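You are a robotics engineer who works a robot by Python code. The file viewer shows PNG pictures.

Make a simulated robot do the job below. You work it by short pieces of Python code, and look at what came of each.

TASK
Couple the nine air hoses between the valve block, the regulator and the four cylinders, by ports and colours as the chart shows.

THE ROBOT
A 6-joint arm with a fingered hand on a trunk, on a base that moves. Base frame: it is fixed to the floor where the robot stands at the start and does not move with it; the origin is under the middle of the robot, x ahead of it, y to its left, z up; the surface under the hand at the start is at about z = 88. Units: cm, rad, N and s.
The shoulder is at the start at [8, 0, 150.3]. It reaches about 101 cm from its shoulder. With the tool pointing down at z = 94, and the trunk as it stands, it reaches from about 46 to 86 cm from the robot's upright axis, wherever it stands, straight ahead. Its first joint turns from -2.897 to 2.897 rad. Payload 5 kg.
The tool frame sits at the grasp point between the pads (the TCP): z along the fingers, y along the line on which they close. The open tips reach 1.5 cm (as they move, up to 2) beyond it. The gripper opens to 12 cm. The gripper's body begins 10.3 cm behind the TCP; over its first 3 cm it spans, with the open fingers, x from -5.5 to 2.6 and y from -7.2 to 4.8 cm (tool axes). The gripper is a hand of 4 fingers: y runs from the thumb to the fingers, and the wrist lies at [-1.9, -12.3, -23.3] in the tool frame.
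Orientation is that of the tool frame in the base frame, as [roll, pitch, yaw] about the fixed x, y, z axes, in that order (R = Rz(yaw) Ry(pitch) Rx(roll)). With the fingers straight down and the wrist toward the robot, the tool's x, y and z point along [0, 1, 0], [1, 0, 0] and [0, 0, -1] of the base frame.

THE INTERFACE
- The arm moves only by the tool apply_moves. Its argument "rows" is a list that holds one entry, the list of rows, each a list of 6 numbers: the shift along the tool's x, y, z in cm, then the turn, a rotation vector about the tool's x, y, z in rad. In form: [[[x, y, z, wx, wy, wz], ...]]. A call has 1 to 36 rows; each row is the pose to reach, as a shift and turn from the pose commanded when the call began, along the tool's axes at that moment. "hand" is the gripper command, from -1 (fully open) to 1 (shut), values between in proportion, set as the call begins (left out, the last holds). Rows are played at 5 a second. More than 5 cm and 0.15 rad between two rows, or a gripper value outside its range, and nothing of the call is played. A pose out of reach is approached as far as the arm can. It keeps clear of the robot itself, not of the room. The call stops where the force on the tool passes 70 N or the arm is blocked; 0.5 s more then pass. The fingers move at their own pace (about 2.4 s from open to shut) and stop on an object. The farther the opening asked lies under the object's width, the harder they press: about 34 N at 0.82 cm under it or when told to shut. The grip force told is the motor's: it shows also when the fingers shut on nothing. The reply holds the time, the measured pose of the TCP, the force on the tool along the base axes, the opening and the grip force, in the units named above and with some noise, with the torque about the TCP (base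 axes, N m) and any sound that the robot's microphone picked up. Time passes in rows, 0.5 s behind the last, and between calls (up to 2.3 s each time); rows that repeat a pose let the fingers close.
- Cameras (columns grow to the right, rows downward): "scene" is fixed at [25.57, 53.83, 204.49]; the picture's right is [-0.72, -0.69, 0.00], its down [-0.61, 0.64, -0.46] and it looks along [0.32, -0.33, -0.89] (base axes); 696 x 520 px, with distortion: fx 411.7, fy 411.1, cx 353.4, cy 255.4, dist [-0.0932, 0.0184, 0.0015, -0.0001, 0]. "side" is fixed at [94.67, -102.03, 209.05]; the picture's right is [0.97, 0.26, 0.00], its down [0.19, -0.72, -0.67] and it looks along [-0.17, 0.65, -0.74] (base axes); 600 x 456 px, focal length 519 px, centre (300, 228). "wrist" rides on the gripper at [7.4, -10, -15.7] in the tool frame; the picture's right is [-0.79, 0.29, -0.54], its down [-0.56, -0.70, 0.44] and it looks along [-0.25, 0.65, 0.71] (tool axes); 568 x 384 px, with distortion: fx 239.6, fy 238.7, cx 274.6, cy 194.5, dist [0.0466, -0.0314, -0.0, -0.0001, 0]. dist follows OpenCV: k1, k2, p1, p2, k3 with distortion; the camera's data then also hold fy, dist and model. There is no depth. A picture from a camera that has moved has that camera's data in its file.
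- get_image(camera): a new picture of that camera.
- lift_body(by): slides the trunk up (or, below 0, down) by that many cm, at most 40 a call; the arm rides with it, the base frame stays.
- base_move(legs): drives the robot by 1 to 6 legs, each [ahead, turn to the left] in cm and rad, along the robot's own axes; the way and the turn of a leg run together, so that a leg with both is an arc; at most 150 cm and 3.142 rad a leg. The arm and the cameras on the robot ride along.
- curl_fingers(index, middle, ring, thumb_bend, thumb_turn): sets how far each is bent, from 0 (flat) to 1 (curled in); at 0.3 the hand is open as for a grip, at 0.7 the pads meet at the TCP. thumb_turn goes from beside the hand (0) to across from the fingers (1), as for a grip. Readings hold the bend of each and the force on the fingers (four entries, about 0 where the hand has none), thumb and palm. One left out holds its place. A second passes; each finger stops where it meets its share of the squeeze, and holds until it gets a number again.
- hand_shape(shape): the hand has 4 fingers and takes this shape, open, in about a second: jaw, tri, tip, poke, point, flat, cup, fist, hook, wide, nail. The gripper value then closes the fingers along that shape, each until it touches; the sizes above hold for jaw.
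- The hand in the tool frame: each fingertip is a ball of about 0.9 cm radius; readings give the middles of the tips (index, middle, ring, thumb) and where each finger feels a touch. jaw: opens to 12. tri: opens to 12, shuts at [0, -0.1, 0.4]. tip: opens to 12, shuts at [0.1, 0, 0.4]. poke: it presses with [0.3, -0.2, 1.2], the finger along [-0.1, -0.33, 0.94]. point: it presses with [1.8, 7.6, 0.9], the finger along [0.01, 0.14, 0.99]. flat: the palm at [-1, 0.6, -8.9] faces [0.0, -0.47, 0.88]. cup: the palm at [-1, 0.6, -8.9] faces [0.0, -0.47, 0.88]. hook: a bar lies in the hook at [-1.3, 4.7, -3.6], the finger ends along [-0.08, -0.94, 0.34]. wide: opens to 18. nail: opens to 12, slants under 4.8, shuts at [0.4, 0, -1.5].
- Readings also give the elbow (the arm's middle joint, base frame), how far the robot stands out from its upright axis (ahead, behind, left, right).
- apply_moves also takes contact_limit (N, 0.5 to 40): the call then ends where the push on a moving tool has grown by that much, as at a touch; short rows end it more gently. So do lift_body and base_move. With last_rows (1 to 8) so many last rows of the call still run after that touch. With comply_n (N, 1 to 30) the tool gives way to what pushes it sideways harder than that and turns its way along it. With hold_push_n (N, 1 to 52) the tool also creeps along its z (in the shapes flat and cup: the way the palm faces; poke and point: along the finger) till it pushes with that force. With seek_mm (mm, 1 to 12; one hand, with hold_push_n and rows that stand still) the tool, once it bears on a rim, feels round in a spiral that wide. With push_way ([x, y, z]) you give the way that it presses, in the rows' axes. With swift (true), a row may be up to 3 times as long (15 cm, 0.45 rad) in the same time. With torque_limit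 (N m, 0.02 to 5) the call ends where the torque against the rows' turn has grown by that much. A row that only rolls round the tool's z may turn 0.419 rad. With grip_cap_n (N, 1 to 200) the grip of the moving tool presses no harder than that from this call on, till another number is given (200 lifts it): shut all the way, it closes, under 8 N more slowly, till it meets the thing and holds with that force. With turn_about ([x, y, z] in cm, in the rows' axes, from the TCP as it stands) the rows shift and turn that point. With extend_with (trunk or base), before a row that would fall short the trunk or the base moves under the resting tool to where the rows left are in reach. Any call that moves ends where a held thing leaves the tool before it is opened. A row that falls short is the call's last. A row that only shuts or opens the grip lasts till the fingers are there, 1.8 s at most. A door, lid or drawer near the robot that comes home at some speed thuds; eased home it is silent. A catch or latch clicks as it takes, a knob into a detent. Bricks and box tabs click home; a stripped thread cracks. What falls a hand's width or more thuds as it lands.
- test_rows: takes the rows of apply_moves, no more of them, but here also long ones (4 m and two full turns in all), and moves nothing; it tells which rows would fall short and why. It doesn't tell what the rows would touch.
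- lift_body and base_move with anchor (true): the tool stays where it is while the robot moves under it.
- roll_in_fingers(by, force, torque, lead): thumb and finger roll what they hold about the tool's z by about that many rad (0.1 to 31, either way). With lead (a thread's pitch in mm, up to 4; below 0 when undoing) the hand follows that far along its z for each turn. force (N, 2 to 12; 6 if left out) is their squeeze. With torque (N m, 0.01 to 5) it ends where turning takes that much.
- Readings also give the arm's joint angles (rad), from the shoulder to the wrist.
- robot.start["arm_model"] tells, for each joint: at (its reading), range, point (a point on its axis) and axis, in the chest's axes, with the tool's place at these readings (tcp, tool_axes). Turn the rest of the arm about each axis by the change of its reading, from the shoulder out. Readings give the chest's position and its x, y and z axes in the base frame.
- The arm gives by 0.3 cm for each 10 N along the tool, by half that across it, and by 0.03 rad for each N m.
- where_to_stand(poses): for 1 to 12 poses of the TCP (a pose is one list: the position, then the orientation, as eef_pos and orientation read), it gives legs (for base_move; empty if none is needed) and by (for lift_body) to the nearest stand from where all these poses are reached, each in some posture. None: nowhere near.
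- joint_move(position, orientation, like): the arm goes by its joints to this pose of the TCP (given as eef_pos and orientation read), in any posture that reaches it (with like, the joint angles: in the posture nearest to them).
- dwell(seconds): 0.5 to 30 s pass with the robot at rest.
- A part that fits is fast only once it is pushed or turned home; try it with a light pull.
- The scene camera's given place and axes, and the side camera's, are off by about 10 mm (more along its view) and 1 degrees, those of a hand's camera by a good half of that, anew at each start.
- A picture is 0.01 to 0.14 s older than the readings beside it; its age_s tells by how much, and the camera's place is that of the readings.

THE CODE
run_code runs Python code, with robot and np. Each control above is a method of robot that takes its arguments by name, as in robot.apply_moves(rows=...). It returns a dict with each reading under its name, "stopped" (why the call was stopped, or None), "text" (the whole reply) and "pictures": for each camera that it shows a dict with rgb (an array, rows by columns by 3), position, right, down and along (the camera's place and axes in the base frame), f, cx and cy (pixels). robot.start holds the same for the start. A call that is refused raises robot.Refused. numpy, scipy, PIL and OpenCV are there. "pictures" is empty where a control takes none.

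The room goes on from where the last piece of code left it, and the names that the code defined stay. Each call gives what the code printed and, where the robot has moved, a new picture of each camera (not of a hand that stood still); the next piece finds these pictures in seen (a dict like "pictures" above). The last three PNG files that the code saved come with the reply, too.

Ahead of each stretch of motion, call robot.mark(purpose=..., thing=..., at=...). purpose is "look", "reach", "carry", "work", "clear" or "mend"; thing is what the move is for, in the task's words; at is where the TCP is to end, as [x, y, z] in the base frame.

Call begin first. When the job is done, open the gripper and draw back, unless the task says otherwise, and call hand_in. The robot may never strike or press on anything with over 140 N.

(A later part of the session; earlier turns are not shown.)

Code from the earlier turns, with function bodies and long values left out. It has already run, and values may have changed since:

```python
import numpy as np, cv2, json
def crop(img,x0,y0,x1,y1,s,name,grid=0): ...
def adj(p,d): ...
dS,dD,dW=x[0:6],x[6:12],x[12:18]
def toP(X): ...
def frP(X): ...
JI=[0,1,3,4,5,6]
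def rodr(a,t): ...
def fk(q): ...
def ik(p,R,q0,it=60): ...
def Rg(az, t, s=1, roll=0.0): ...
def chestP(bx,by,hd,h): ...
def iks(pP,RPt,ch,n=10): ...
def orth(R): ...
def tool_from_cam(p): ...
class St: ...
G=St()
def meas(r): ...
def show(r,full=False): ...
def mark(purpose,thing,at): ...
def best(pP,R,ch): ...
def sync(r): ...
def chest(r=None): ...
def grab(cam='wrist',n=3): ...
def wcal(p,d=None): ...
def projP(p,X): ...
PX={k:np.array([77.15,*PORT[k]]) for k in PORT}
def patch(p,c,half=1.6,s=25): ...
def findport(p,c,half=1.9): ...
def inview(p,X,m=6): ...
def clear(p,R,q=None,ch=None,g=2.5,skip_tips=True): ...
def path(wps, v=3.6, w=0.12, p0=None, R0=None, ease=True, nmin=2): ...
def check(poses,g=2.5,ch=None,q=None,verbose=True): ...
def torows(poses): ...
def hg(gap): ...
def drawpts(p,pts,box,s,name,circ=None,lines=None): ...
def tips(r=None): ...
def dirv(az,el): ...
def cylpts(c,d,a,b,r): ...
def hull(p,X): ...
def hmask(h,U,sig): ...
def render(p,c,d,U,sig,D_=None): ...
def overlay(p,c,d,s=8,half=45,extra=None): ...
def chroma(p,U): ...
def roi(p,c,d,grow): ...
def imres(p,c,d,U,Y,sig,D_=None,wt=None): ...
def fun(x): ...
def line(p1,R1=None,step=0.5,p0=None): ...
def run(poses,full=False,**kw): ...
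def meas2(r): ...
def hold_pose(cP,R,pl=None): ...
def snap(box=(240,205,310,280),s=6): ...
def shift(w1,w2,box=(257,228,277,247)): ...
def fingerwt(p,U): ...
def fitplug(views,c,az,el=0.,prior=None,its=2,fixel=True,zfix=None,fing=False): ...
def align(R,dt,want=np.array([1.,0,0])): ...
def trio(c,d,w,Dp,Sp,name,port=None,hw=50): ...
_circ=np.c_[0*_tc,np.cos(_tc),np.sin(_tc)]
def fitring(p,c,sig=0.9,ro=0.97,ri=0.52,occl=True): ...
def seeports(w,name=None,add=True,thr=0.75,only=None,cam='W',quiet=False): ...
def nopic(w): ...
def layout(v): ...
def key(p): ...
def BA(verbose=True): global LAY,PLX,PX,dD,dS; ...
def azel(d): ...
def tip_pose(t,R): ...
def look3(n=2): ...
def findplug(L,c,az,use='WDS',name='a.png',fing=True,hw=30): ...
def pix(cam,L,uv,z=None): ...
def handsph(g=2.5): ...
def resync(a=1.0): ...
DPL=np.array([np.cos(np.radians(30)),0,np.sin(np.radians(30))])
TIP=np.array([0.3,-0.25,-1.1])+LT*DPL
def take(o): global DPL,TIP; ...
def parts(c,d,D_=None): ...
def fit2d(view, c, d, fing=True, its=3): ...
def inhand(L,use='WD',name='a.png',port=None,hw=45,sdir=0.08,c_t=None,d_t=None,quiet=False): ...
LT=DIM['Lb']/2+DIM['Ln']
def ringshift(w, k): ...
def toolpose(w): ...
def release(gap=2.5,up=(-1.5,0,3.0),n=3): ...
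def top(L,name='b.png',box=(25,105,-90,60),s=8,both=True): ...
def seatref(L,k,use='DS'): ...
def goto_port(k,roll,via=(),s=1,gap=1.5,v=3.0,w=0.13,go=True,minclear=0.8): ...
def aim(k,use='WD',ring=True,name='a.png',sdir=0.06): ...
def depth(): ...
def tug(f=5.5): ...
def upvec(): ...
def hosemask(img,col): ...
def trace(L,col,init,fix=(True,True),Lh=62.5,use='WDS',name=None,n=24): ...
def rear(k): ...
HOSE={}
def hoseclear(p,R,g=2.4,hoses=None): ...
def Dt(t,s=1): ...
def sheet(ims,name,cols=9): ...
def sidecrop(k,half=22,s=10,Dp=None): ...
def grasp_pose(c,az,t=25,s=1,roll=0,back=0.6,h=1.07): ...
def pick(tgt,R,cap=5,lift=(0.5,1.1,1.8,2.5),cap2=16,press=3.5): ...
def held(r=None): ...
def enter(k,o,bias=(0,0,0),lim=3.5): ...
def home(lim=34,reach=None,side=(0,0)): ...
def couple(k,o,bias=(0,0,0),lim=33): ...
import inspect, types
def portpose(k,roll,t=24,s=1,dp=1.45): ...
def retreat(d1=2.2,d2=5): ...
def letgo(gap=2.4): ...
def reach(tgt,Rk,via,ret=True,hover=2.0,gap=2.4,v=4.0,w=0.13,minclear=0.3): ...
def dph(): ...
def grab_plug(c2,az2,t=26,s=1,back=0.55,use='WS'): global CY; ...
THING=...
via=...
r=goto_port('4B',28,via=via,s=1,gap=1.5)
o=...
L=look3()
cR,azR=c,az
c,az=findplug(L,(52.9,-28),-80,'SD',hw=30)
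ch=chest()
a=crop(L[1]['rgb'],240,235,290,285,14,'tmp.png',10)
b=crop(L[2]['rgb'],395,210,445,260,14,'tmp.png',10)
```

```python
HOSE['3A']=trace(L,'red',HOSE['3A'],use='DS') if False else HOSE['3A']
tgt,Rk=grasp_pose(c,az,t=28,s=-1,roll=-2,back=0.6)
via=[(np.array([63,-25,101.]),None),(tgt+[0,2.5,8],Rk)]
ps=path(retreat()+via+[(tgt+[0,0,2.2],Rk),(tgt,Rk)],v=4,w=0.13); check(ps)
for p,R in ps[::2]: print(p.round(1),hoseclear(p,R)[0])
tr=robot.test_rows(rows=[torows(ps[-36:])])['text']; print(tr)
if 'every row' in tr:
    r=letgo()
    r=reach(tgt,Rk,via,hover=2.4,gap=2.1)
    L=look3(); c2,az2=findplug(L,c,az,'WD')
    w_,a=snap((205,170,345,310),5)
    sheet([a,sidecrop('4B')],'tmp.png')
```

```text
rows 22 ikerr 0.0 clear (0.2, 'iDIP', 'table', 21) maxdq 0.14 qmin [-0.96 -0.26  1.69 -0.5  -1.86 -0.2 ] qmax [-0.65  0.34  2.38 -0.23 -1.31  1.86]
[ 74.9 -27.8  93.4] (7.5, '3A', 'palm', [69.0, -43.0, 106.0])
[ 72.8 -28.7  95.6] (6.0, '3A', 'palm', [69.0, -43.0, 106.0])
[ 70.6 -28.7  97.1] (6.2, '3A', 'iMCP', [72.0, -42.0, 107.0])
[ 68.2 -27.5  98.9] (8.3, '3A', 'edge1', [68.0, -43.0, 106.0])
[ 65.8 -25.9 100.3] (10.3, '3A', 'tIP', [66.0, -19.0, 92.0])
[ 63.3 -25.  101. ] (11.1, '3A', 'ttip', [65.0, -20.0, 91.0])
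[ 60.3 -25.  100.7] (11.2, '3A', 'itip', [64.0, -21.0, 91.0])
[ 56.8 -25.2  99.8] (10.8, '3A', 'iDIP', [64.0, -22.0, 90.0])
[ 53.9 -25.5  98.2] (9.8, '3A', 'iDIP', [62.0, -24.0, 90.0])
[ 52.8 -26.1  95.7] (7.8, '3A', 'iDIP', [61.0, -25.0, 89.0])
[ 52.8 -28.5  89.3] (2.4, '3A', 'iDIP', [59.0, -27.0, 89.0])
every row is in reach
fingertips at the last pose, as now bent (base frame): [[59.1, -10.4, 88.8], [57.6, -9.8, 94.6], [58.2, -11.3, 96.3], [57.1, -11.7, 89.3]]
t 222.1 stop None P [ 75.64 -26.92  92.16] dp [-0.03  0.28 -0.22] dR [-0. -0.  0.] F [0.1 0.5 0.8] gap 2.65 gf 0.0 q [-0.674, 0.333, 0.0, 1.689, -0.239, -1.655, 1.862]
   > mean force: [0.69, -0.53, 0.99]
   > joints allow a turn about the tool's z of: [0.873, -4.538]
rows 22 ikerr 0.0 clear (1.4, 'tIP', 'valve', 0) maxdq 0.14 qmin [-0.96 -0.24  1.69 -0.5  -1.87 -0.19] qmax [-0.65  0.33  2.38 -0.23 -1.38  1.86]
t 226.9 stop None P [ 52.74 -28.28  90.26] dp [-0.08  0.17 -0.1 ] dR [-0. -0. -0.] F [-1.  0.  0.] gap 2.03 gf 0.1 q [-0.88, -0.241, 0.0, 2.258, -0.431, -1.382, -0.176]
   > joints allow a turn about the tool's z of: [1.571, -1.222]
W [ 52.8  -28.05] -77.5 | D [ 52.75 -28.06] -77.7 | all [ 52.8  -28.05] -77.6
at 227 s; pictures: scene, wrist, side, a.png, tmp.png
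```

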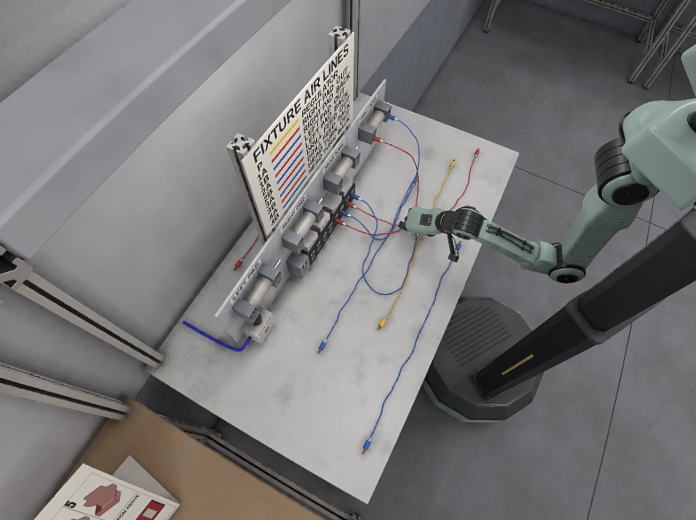

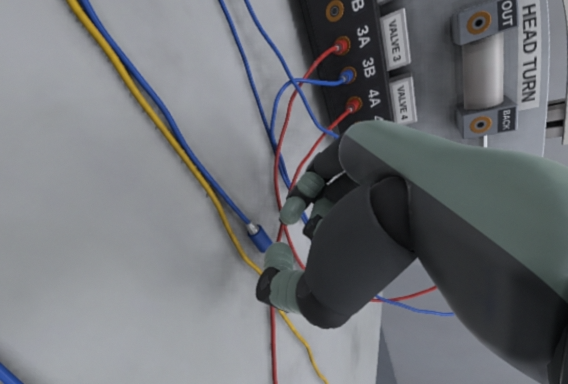

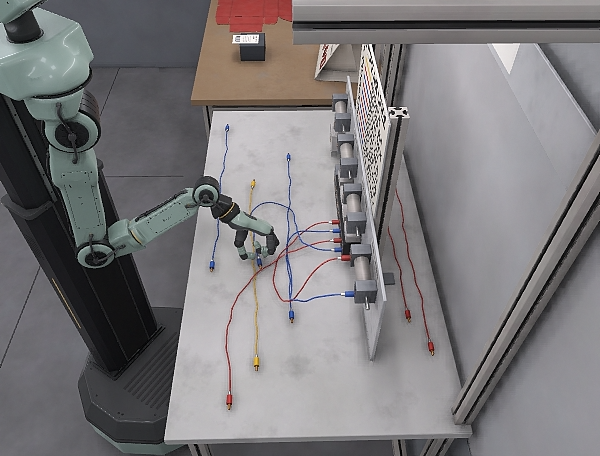

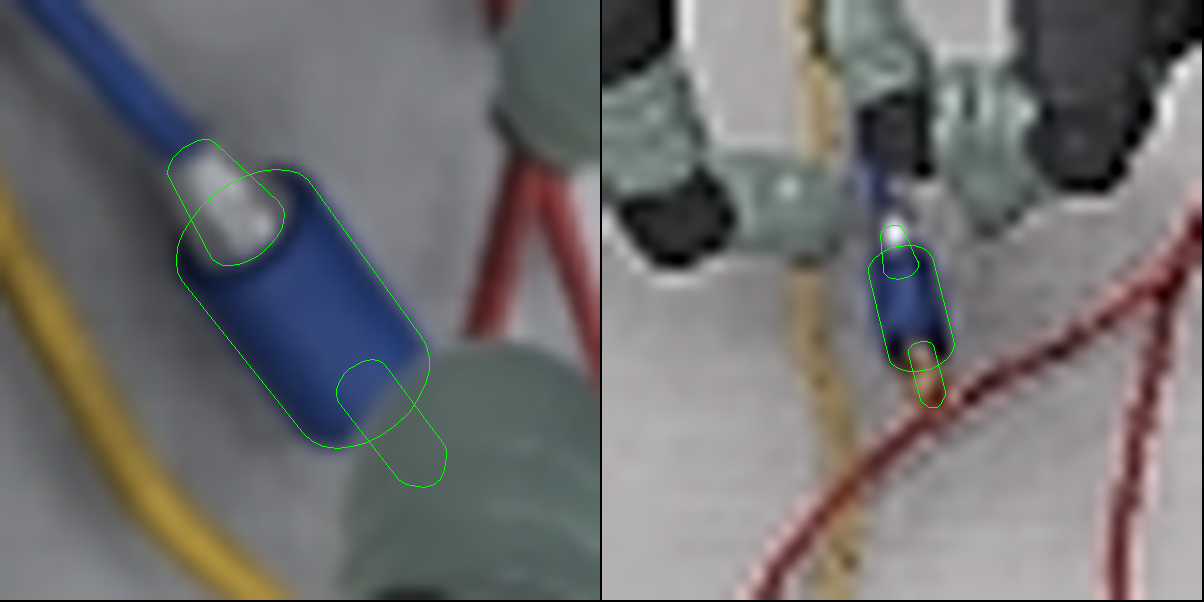

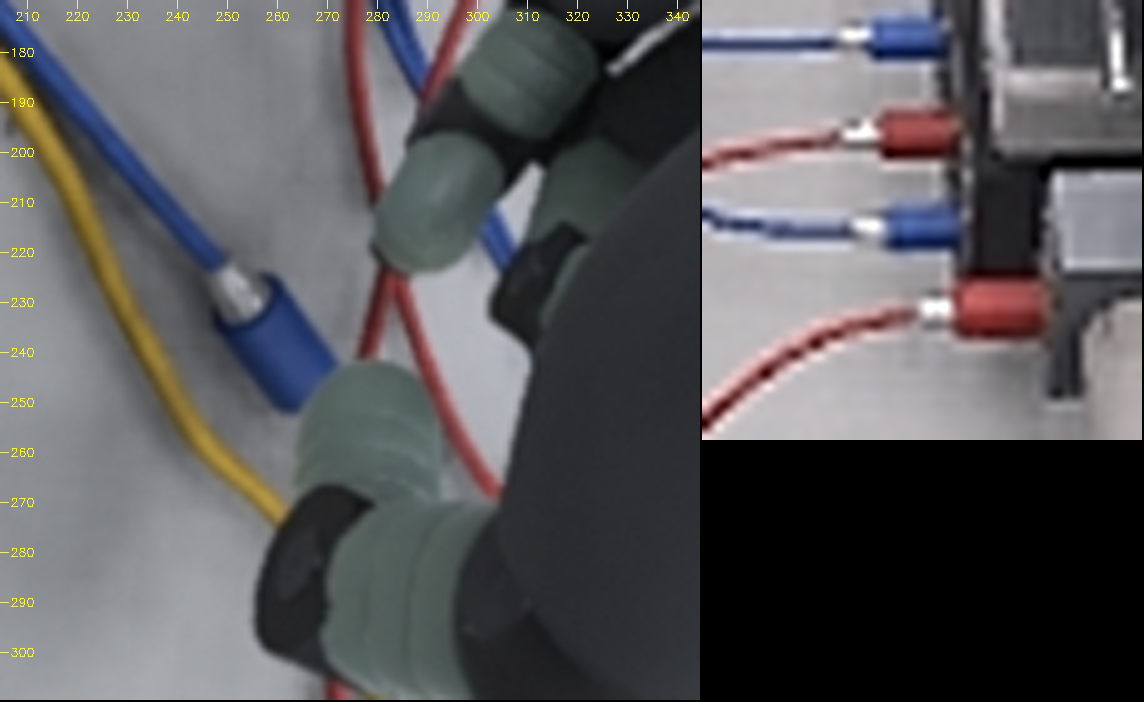

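```python
CY=np.array([0.55,-0.22,-1.15])
tgt,Rk=grasp_pose(c2,az2,t=28,s=-1,roll=-2,back=0.55); tgt=tgt-0.8*dph()+0.15*Rk[:,1]*[1,1,0]
r=pick(tgt,Rk,press=4.5)
if r:
    L=look3(); o=inhand(L,'WD','a.png',None,c_t=CY+0.5*Dt(28,-1),d_t=Dt(28,-1)); take(o)
```

```text
t 228.1 stop None P [ 53.06 -28.35  88.04] dp [-0.01  0.3  -0.17] dR [-0.   -0.   -0.01] F [ 0.5 -0.5  0.4] gap 2.03 gf 0.0 q [-0.878, -0.248, 0.0, 2.197, -0.447, -1.326, -0.133]
   > joints allow a turn about the tool's z of: [1.571, -1.222]
t 229.2 stop None P [ 53.05 -28.31  87.91] dp [0. 0. 0.] dR [0. 0. 0.] F [ 0.9 -0.6  3.4] gap 2.15 gf 0.0 q [-0.88, -0.248, 0.0, 2.194, -0.449, -1.321, -0.129]
   > mean force: [-0.5, -0.12, 4.48]
   > touch: [[0.87, 1.38, -0.57], -, -, -]
   > joints allow a turn about the tool's z of: [1.571, -1.222]
   tips [ 54.74 -26.88  88.95  50.81 -27.73  89.29]
t 231.4 stop None P [ 53.07 -28.34  87.92] dp [0. 0. 0.] dR [0. 0. 0.] F [ 0.9 -0.5  4.5] gap 0.88 gf 4.4 q [-0.878, -0.25, 0.0, 2.194, -0.449, -1.318, -0.127]
   > mean force: [1.12, -0.36, 4.28]
   > touch: [[0.65, 0.62, -0.8], -, -, [0.19, -0.83, -1.15]]
   > joints allow a turn about the tool's z of: [1.571, -1.222]
t 232.5 stop None P [ 53.01 -28.33  90.11] dp [-0.06  0.01 -0.31] dR [-0.   -0.   -0.01] F [-0.9  0.1 -0.7] gap 0.74 gf 7.2 q [-0.878, -0.236, 0.0, 2.25, -0.442, -1.384, -0.162]
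   > touch: [[0.17, 0.46, -1.0], -, -, [-0.02, -0.83, -1.01]]
   > joints allow a turn about the tool's z of: [1.571, -1.222]
   finger forces [5.9, 0.0, 0.0, 0.0, 5.9, 0.0] tips [0.48, 1.25, -1.48] [0.25, -1.59, -1.63]
WD az,el [-77.3   1.1] tip [ 53.35 -30.35  90.84] tool c [ 0.06 -0.17 -0.82] res 1.1 
TIP [-2.11 -0.15  0.29] DPL [-0.89  0.01  0.46] t 27.2
at 233 s; pictures: scene, wrist, side, a.png
```

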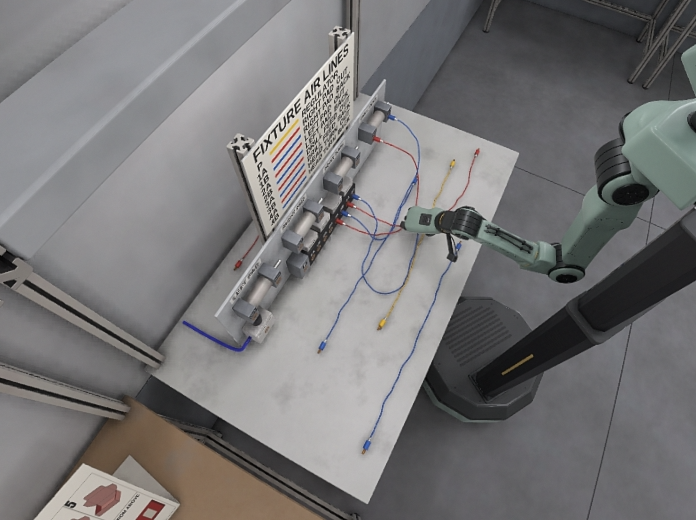

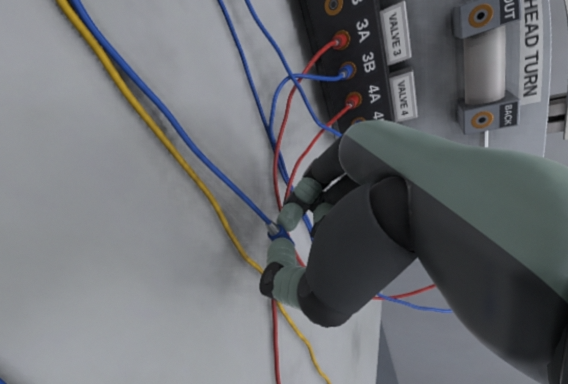

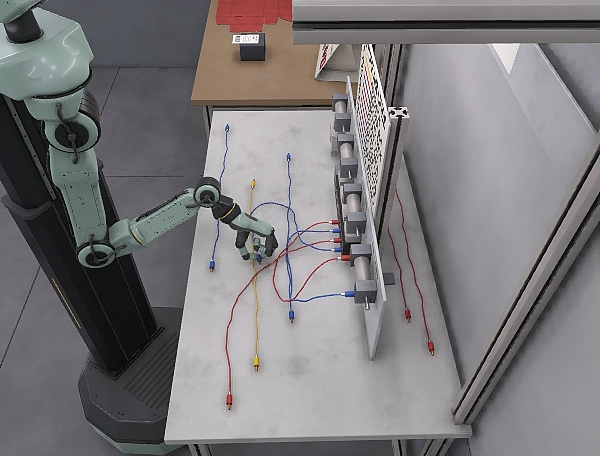

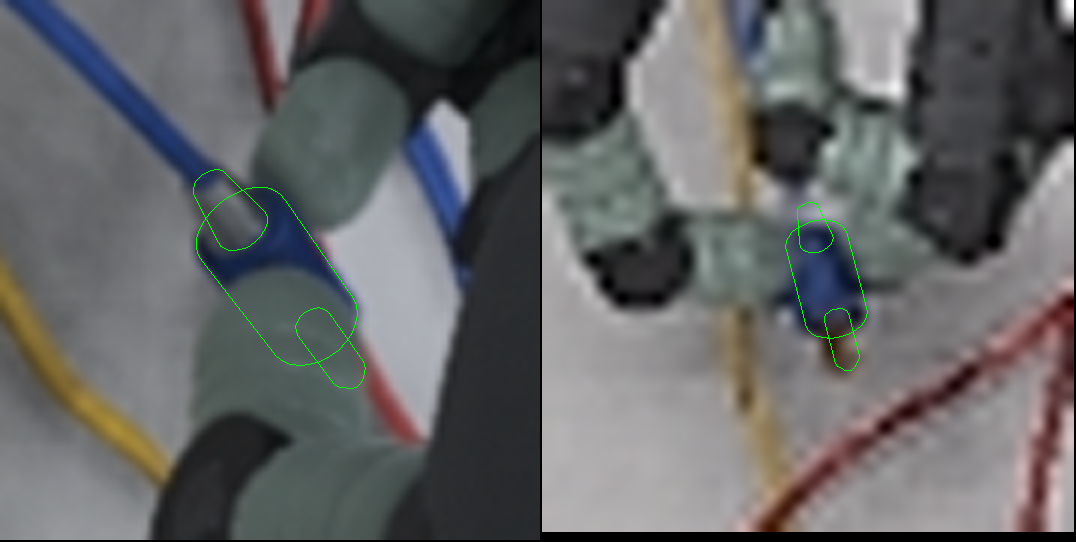

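```python
via=[(G.p+[-0.8,-0.3,4],None),(np.array([55.0,-31,102.0]),Rg(-55,27,-1,0)),(np.array([63.5,-32,107.0]),Rg(-22,29,-1,4))]
r=goto_port('HTb',6,via=via,s=-1,gap=1.6)
if r:
    L=look3()
    for u in ('D','S','DS'): inhand(L,u,None,PX['HTb'],sdir=0.06)
    o=inhand(L,'WDS','a.png',PX['HTb'],hw=60,sdir=0.06)
```

```text
rows 15 ikerr 0.01 clear (2.3, 'rDIP', 'capHTb', 14) maxdq 0.16 qmin [-0.88 -0.25  1.73 -0.44 -1.91 -1.54] qmax [-0.26  0.53  2.51  0.92 -1.38 -0.16]
final clearance (-0.0, 'rDIP', 'cylHT')
rows 1 ikerr 0.0 clear (-0.6, 'mDIP', 'capHTb', 0) maxdq 0.14 qmin [-0.31  0.53  1.59  0.87 -1.86 -1.58] qmax [-0.29  0.61  1.73  0.9  -1.81 -1.54]
t 236.0 stop None P [ 73.63 -30.29 106.75] dp [0.13 0.04 0.11] dR [0.   0.01 0.  ] F [ 1.6 -0.1 -0.1] gap 0.67 gf 7.3 q [-0.293, 0.534, 0.0, 1.724, 0.902, -1.864, -1.538]
   > touch: [[0.19, 0.52, -0.89], -, -, [-0.11, -0.85, -0.92]]
   > joints allow a turn about the tool's z of: [3.142, -0.175]
D az,el [3.8 3.2] tip [ 75.14 -30.31 107.83] tool c [ 0.33  0.01 -1.23] res 1.4 ('tip-port', array([-1.96,  0.26,  0.51]))
S az,el [ 0.5 -0.5] tip [ 75.58 -30.63 107.47] tool c [ 0.04 -0.18 -0.86] res 0.8 ('tip-port', array([-1.53, -0.05,  0.14]))
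DS az,el [4.1 3.2] tip [ 75.21 -30.28 107.82] tool c [ 0.28  0.03 -1.19] res 1.5 ('tip-port', array([-1.89,  0.3 ,  0.5 ]))
WDS az,el [3.  2.2] tip [ 75.34 -30.65 107.56] tool c [ 0.24 -0.31 -0.97] res 4.8 ('tip-port', array([-1.76, -0.07,  0.24]))
at 236 s; pictures: scene, wrist, side, a.png
```

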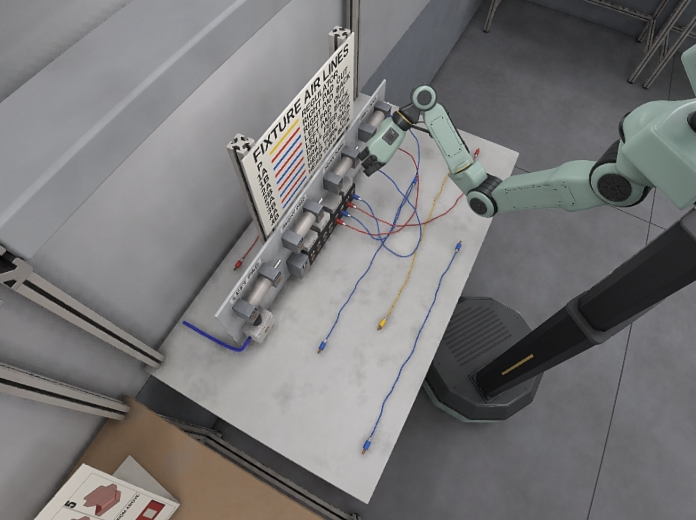

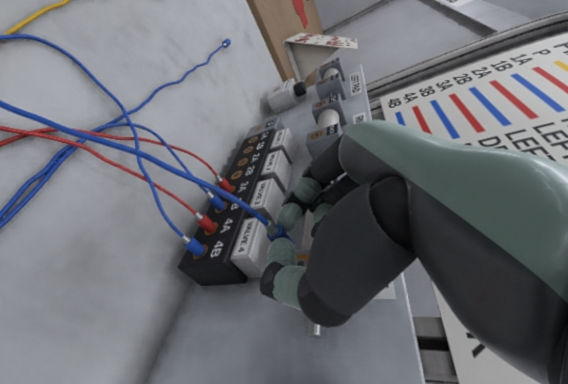

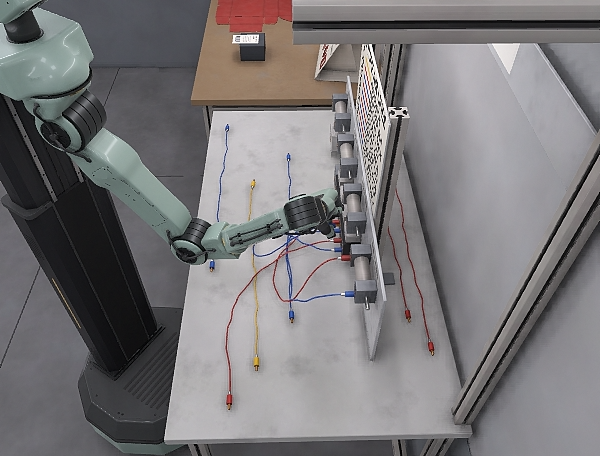

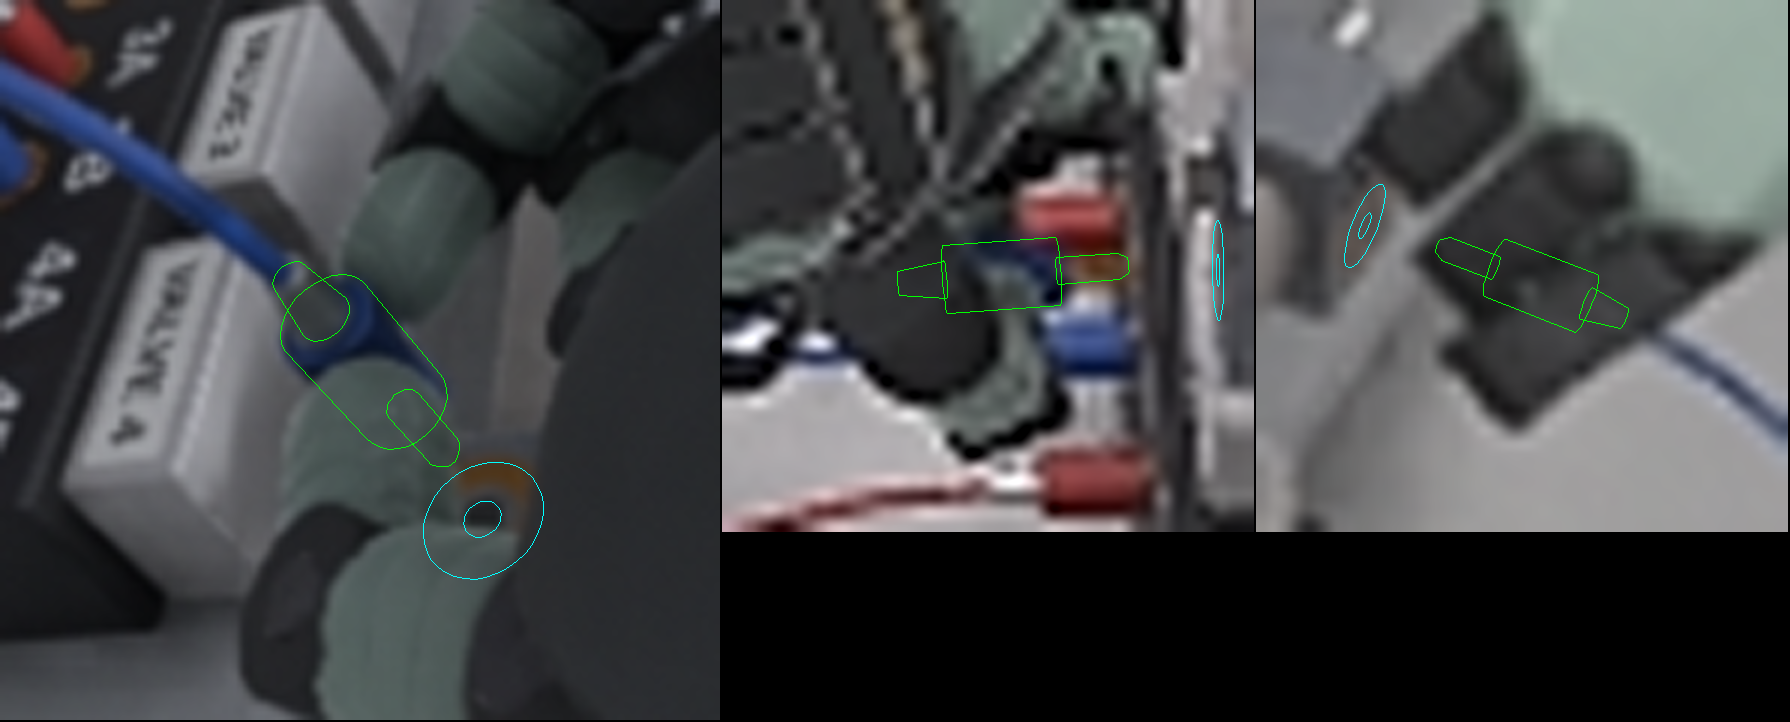

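```python
L=look3(4)
pm,Rm=toolpose(L[0]); d=Rm@DPL; cc=pm+Rm@(TIP-LT*DPL); print('tip-port (pick pose)',cc+LT*d-PX['HTb'],d)
ex=[PX['HTb']+rr*_circ[list(range(36))+[0]] for rr in (0.3,0.97)]
a=overlay(wcal(L[0]),cc,d,10,36,ex); b=overlay(adj(L[1],dD),cc,d,24,15,ex)
sheet([a,b],'a.png')
u=projP(adj(L[1],dD),[cc])[0]; print(u)
sheet([crop(L[0]['rgb'],250,205,322,277,10,'tmp.png',10),crop(L[1]['rgb'],int(u[0])-15,int(u[1])-15,int(u[0])+15,int(u[1])+15,24,'tmp.png',5)],'tmp.png')
```

```text
tip-port (pick pose) [-1.53 -0.06  0.1 ] [ 1.  0. -0.]
[331.26 224.86]
at 236 s; pictures: a.png, tmp.png
```

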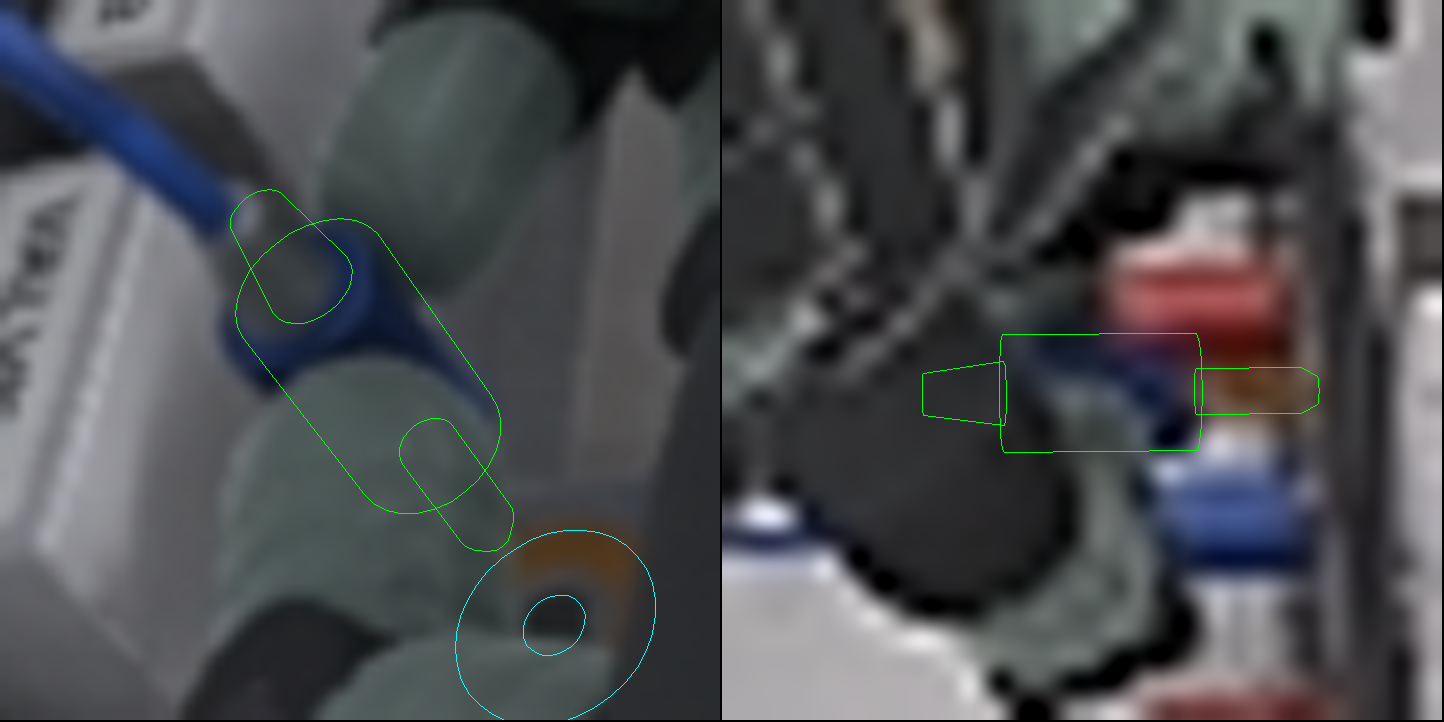

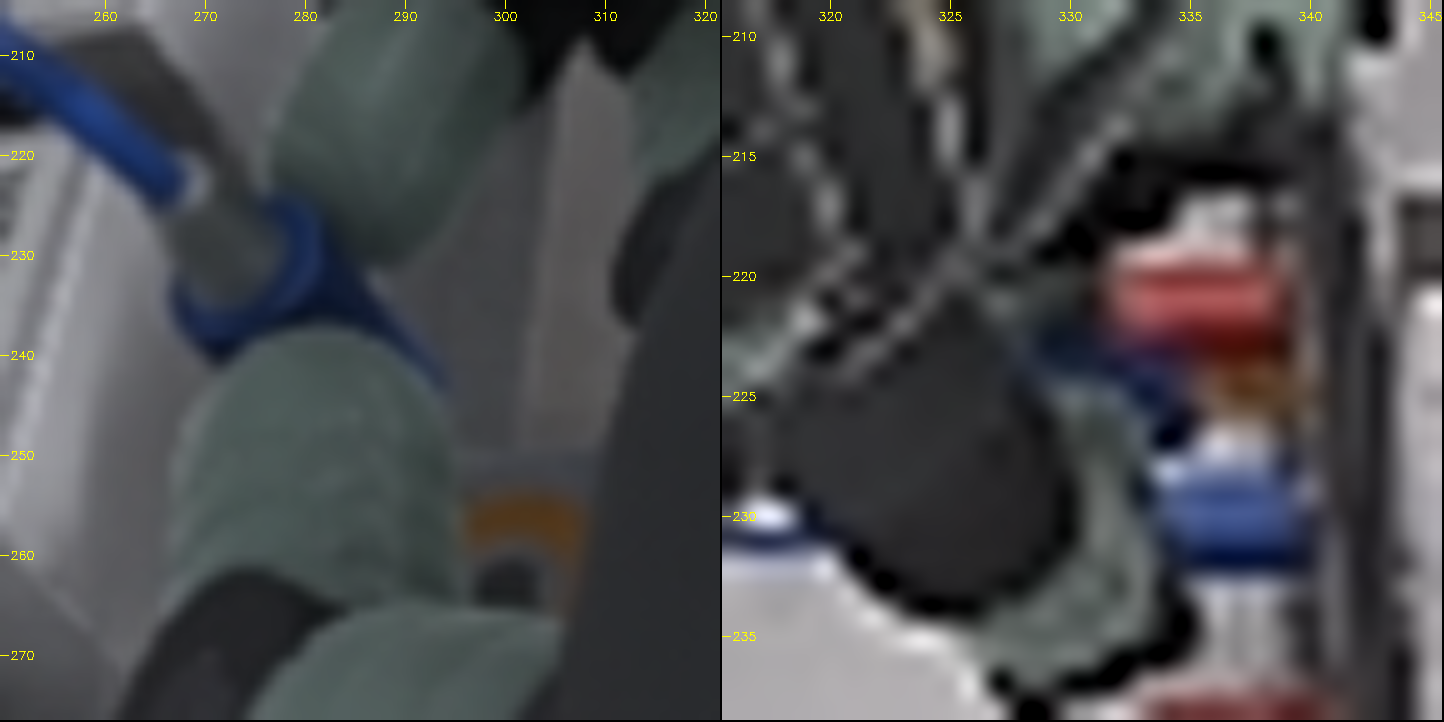

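```python
o=inhand(L,'W','a.png',PX['HTb'],hw=40,sdir=0.1)
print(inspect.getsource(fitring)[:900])
```

```text
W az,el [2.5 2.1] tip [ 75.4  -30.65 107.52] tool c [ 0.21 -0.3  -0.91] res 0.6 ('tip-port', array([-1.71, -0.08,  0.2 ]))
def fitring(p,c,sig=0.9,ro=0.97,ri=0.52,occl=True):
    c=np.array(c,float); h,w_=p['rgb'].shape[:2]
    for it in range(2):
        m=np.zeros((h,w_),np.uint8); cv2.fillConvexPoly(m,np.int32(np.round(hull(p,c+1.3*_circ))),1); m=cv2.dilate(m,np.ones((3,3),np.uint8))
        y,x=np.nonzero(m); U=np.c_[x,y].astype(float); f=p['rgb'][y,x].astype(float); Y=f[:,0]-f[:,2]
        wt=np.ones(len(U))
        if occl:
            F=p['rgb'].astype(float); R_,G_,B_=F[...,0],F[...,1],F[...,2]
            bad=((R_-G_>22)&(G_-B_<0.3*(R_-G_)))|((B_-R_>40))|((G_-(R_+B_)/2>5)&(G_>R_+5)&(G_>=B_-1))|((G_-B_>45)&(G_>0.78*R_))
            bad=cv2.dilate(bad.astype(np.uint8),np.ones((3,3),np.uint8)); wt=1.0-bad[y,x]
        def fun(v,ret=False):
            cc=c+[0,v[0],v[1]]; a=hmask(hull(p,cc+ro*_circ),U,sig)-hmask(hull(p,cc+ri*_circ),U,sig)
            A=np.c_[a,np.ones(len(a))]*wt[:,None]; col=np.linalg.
at 236 s; pictures: a.png
```

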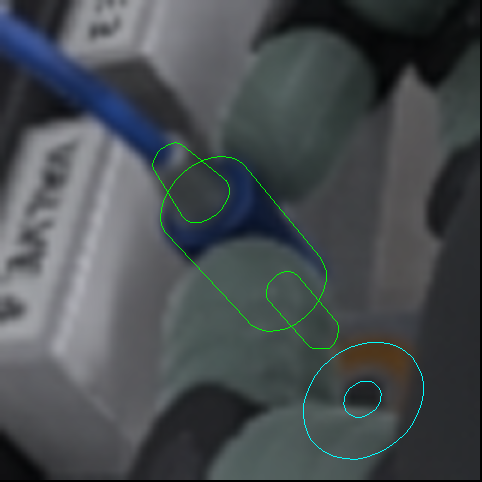

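```python
o2=(o[0],o[1],o[2]+[0.08,0,0],dirv(np.radians(1.5),0.0))
ok=couple('HTb',o2,bias=(0,0.02,0.0),lim=36)
```

```text
TIP [-2.07 -0.16  0.16] DPL [-0.89  0.04  0.46] t 27.1
t 239.1 stop stopped in row 12: the force on the tool changed by as much as was asked; the commanded pose now lies on the row's line, as far along as the tool got P [ 75.57 -30.29 106.62] dp [ 0.   -0.05  0.06] dR [ 0. -0.  0.] F [-1.6 -0.4  0.1] gap 0.53 gf 20.1 q [-0.307, 0.565, 0.0, 1.663, 0.876, -1.82, -1.545]
   > touch: [[0.04, 0.56, -0.72], -, -, [-0.14, -0.83, -0.84]]
   > joints allow a turn about the tool's z of: [3.142, -0.349]
   > stopped in row 12: the force on the tool changed by as much as was asked; the commanded pose now lies on the row's line, as far along as the tool got
   finger forces [16.8, 0.1, 0.0, 0.1, 17.2, 0.1]
   depth 0.31
   depth 0.31
t 242.3 stop None P [ 77.04 -30.04 107.1 ] dp [-1.36  0.2   0.54] dR [ 0.   -0.02  0.02] F [-33.7   0.6   6.2] gap 0.37 gf 34.0 q [-0.318, 0.604, 0.0, 1.592, 0.873, -1.792, -1.58]
   > touch: [[0.52, 0.36, -0.71], [-1.68, 1.59, -3.09], -, [0.31, -1.01, -0.67]]
   > joints allow a turn about the tool's z of: [3.316, -0.349]
   > heard: snap
   depth 1.76
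   finger forces [28.7, 17.6, 0.0, 0.1, 33.1, 0.0]
SNAP True
t 243.2 stop None P [ 76.71 -30.16 106.96] dp [0.23 0.08 0.4 ] dR [ 0.   -0.01  0.  ] F [3.9 0.3 8.4] gap 0.24 gf 33.6 q [-0.312, 0.586, 0.0, 1.632, 0.874, -1.805, -1.553]
   > touch: [[0.29, 0.28, -0.56], -, -, [0.28, -1.05, -0.54]]
   > joints allow a turn about the tool's z of: [3.316, -0.349]
   depth 1.43
pull 3.9
at 243 s; pictures: scene, wrist, side, tmp.png
```

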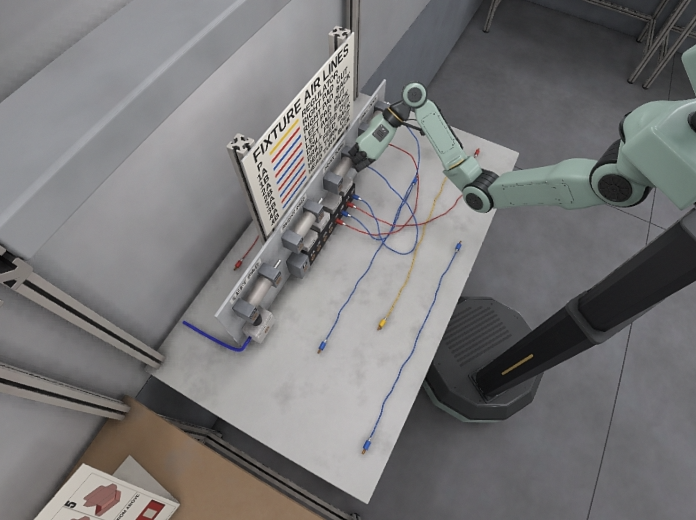

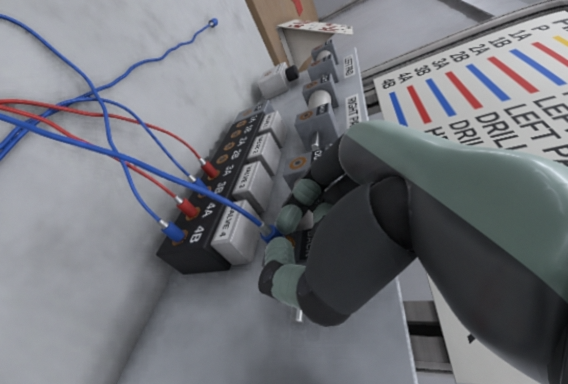

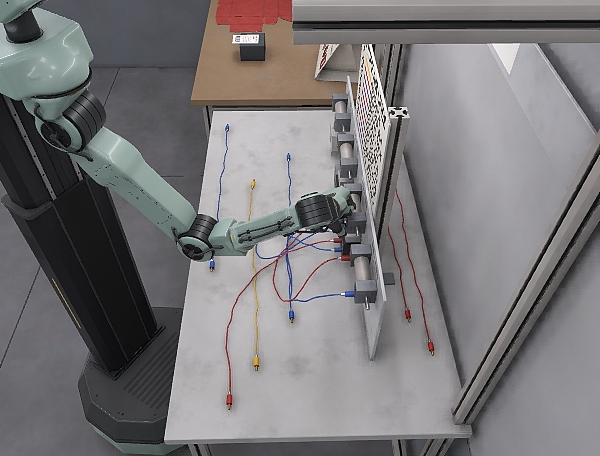

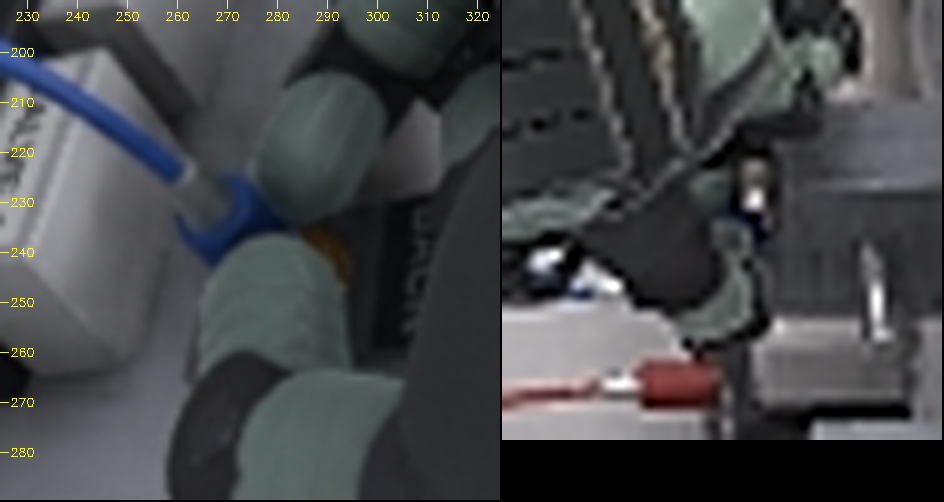

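```python
ch=chest(); up=9.0; chh=(ch[0]+[0,0,up],ch[1])
tgt,Rk=grasp_pose(cR,azR,t=26,s=1,back=0.6)
p1=G.p+[0,0,up]; R1_=G.R.copy()
q0=np.array(G.last['joint angles'])[JI]
via=[(np.array([70,-33,116.]),Rg(-25,27,-1)),(np.array([62,-42,114.]),Rg(90,10,1)),(np.array([56,-53,109.]),Rg(0,20,1)),(tgt+[2,3.5,9],Rg(-75,26,1)),(tgt+[0,0,2],Rk)]
ps=path(via,v=4,w=0.145,p0=p1,R0=R1_); e,wst,qs=check(ps,ch=chh,q=q0); print(qs[::3].round(2))
print(min(hoseclear(p,R)[0] for p,R in ps))
via2=[(tgt+[0.7,1.5,7],None),(np.array([55,-45,107.]),Rg(-38,27,1)),(np.array([63,-25,110.5]),Rg(0,28,1))]
pp,Rp=portpose('HTo',0,28,1,dp=-4.5); pq,_=portpose('HTo',0,28,1,dp=2.2)
ps2=path(via2+[(pp,Rp),(pq,Rp)],v=3,w=0.13,p0=tgt+[0,0,2.3],R0=Rk); e,wst,qs2=check(ps2,ch=chh,q=qs[-1]); print(qs2[::3].round(2))
```

```text
rows 36 ikerr 0.0 clear (2.3, 'tIP', 'table', 35) maxdq 0.16 qmin [-0.33  0.06  1.17 -0.83 -1.95 -1.55] qmax [-0.02  0.59  2.33  0.87 -1.69  2.59]
[[-0.31  0.59  1.63  0.87 -1.8  -1.55]
 [-0.32  0.43  1.96  0.67 -1.81 -1.3 ]
 [-0.28  0.35  2.11  0.55 -1.83 -0.95]
 [-0.21  0.32  2.15  0.5  -1.84 -0.59]
 [-0.13  0.3   2.16  0.45 -1.88 -0.25]
 [-0.1   0.21  2.25  0.28 -1.81  0.05]
 [-0.14  0.11  2.32  0.01 -1.71  0.38]
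 [-0.21  0.06  2.32 -0.27 -1.69  0.75]
 [-0.25  0.06  2.25 -0.52 -1.75  1.13]
 [-0.27  0.09  2.1  -0.73 -1.82  1.5 ]
 [-0.21  0.16  1.87 -0.82 -1.9   1.87]
 [-0.11  0.28  1.54 -0.8  -1.95  2.29]
 [-0.02  0.38  1.17 -0.72 -1.86  2.59]]
(8.4, '3A', 'wrist', [63.0, -45.0, 102.0])
rows 27 ikerr 3.64 clear (0.5, 'iDIP', 'cylHT', 26) maxdq 0.13 qmin [-1.07  0.12  1.17 -0.94 -2.01  1.7 ] qmax [-0.02  0.46  2.12 -0.72 -1.76  2.59]
[[-0.02  0.38  1.17 -0.72 -1.86  2.59]
 [-0.07  0.29  1.48 -0.79 -1.93  2.35]
 [-0.22  0.19  1.77 -0.85 -2.    2.13]
 [-0.4   0.14  1.95 -0.89 -2.01  2.01]
 [-0.6   0.12  2.05 -0.93 -2.01  1.92]
 [-0.79  0.12  2.11 -0.94 -2.01  1.83]
 [-0.95  0.15  2.12 -0.92 -2.01  1.76]
 [-1.04  0.22  2.02 -0.87 -1.96  1.73]
 [-1.06  0.34  1.72 -0.82 -1.85  1.88]
 [-1.01  0.46  1.52 -0.8  -1.76  1.9 ]]
at 243 s; pictures: none, as the robot has not moved
```

```python
up=11.0; chh=(ch[0]+[0,0,up],ch[1]); p1=G.p+[0,0,up]
via=[(np.array([70,-34,117.]),Rg(-25,27,-1)),(np.array([62,-42,114.]),Rg(90,10,1)),(np.array([56,-53,109.]),Rg(0,20,1)),(tgt+[2,3.5,9],Rg(-75,26,1)),(tgt+[0,0,2],Rk)]
ps=path(via,v=4,w=0.145,p0=p1,R0=R1_); e,wst,qs=check(ps+[(tgt,Rk)],ch=chh,q=q0)
via2=[(tgt+[0.7,1.5,7],None),(np.array([55,-45,107.]),Rg(-36,31,1,12)),(np.array([63,-25,110.5]),Rg(0,31,1,14))]
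for ro in (8,14):
    pp,Rp=portpose('HTo',ro,28,1,dp=-4.5); pq,_=portpose('HTo',ro,28,1,dp=1.6)
    ps2=path(via2+[(pp,Rp),(pq,Rp)],v=3,w=0.13,p0=tgt+[0,0,2.3],R0=Rk); e,wst,qs2=check(ps2,ch=chh,q=qs[-1])
print(G.last['trunk travel left (down, up)'])
```

```text
rows 37 ikerr 0.0 clear (0.3, 'tIP', 'table', 36) maxdq 0.17 qmin [-0.31  0.02  1.01 -0.82 -1.91 -1.55] qmax [-0.02  0.59  2.3   0.87 -1.62  2.67]
rows 26 ikerr 0.02 clear (1.1, 'iDIP', 'cylHT', 25) maxdq 0.16 qmin [-1.01  0.02  1.01 -0.74 -1.98  1.83] qmax [-0.02  0.42  2.22 -0.61 -1.74  2.67]
rows 26 ikerr 0.01 clear (1.1, 'iDIP', 'cylHT', 25) maxdq 0.16 qmin [-0.98  0.02  1.01 -0.74 -1.98  1.84] qmax [-0.02  0.41  2.22 -0.55 -1.74  2.67]
[-69.3, 14.7]
at 243 s; pictures: none, as the robot has not moved
```

```python
def lift(by,**kw):
    r=robot.lift_body(by=by,**kw); 
    if not kw.get('anchor'): G.p=G.p+[0,0,toP(r['chest position'])[2]-toP(G.last['chest position'])[2]]
    show(r); return r
r=letgo()
if r['finger_gap']>1.6:
    mark('clear',THING,G.p+[0,0,up]); r=lift(up)
    THING='red hose (4A to HEAD TURN OUT)'
    via=[(np.array([70,-34,117.]),Rg(-25,27,-1)),(np.array([62,-42,114.]),Rg(90,10,1)),(np.array([56,-53,109.]),Rg(0,20,1)),(tgt+[2,3.5,9],Rg(-75,26,1))]
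    r=reach(tgt,Rk,via,ret=False,w=0.145)
    L=look3(); c2,az2=findplug(L,cR,azR,'WD')
    w_,a=snap((225,170,345,290),5)
    sheet([a,sidecrop('HTb')],'tmp.png')
```

```text
t 244.3 stop None P [ 76.65 -30.1  106.67] dp [0.04 0.14 0.11] dR [ 0.   -0.    0.01] F [-3.1  0.1  1.3] gap 1.96 gf 0.1 q [-0.312, 0.585, 0.0, 1.625, 0.871, -1.806, -1.559]
   > mean force: [-1.27, 0.27, 3.21]
   > touch: [-, [-2.18, 1.86, -3.47], -, -]
   > joints allow a turn about the tool's z of: [3.316, -0.349]
t 246.2 stop None P [ 76.82 -30.3  117.45] dp [ 0.21 -0.06  0.21] dR [ 0.   -0.    0.01] F [ 0.3 -1.5  0.2] gap 2.45 gf 0.1 q [-0.312, 0.588, 0.0, 1.623, 0.871, -1.808, -1.555]
rows 36 ikerr 0.0 clear (2.3, 'tIP', 'table', 35) maxdq 0.17 qmin [-0.31  0.03  1.11 -0.82 -1.92 -1.55] qmax [-0.02  0.59  2.3   0.87 -1.63  2.62]
t 253.8 stop None P [ 46.8  -70.27  89.8 ] dp [ 0.12 -0.05  0.22] dR [-0. -0.  0.] F [-0.7  0.8  0.3] gap 2.45 gf 0.1 q [-0.021, 0.389, 0.0, 1.121, -0.707, -1.817, 2.618]
   > joints allow a turn about the tool's z of: [0.349, -2.269]
W [ 46.57 -70.44] -87.7 | D [ 46.68 -70.54] -87.8 | all [ 46.59 -70.45] -87.9
at 254 s; pictures: scene, wrist, side, a.png, tmp.png
```

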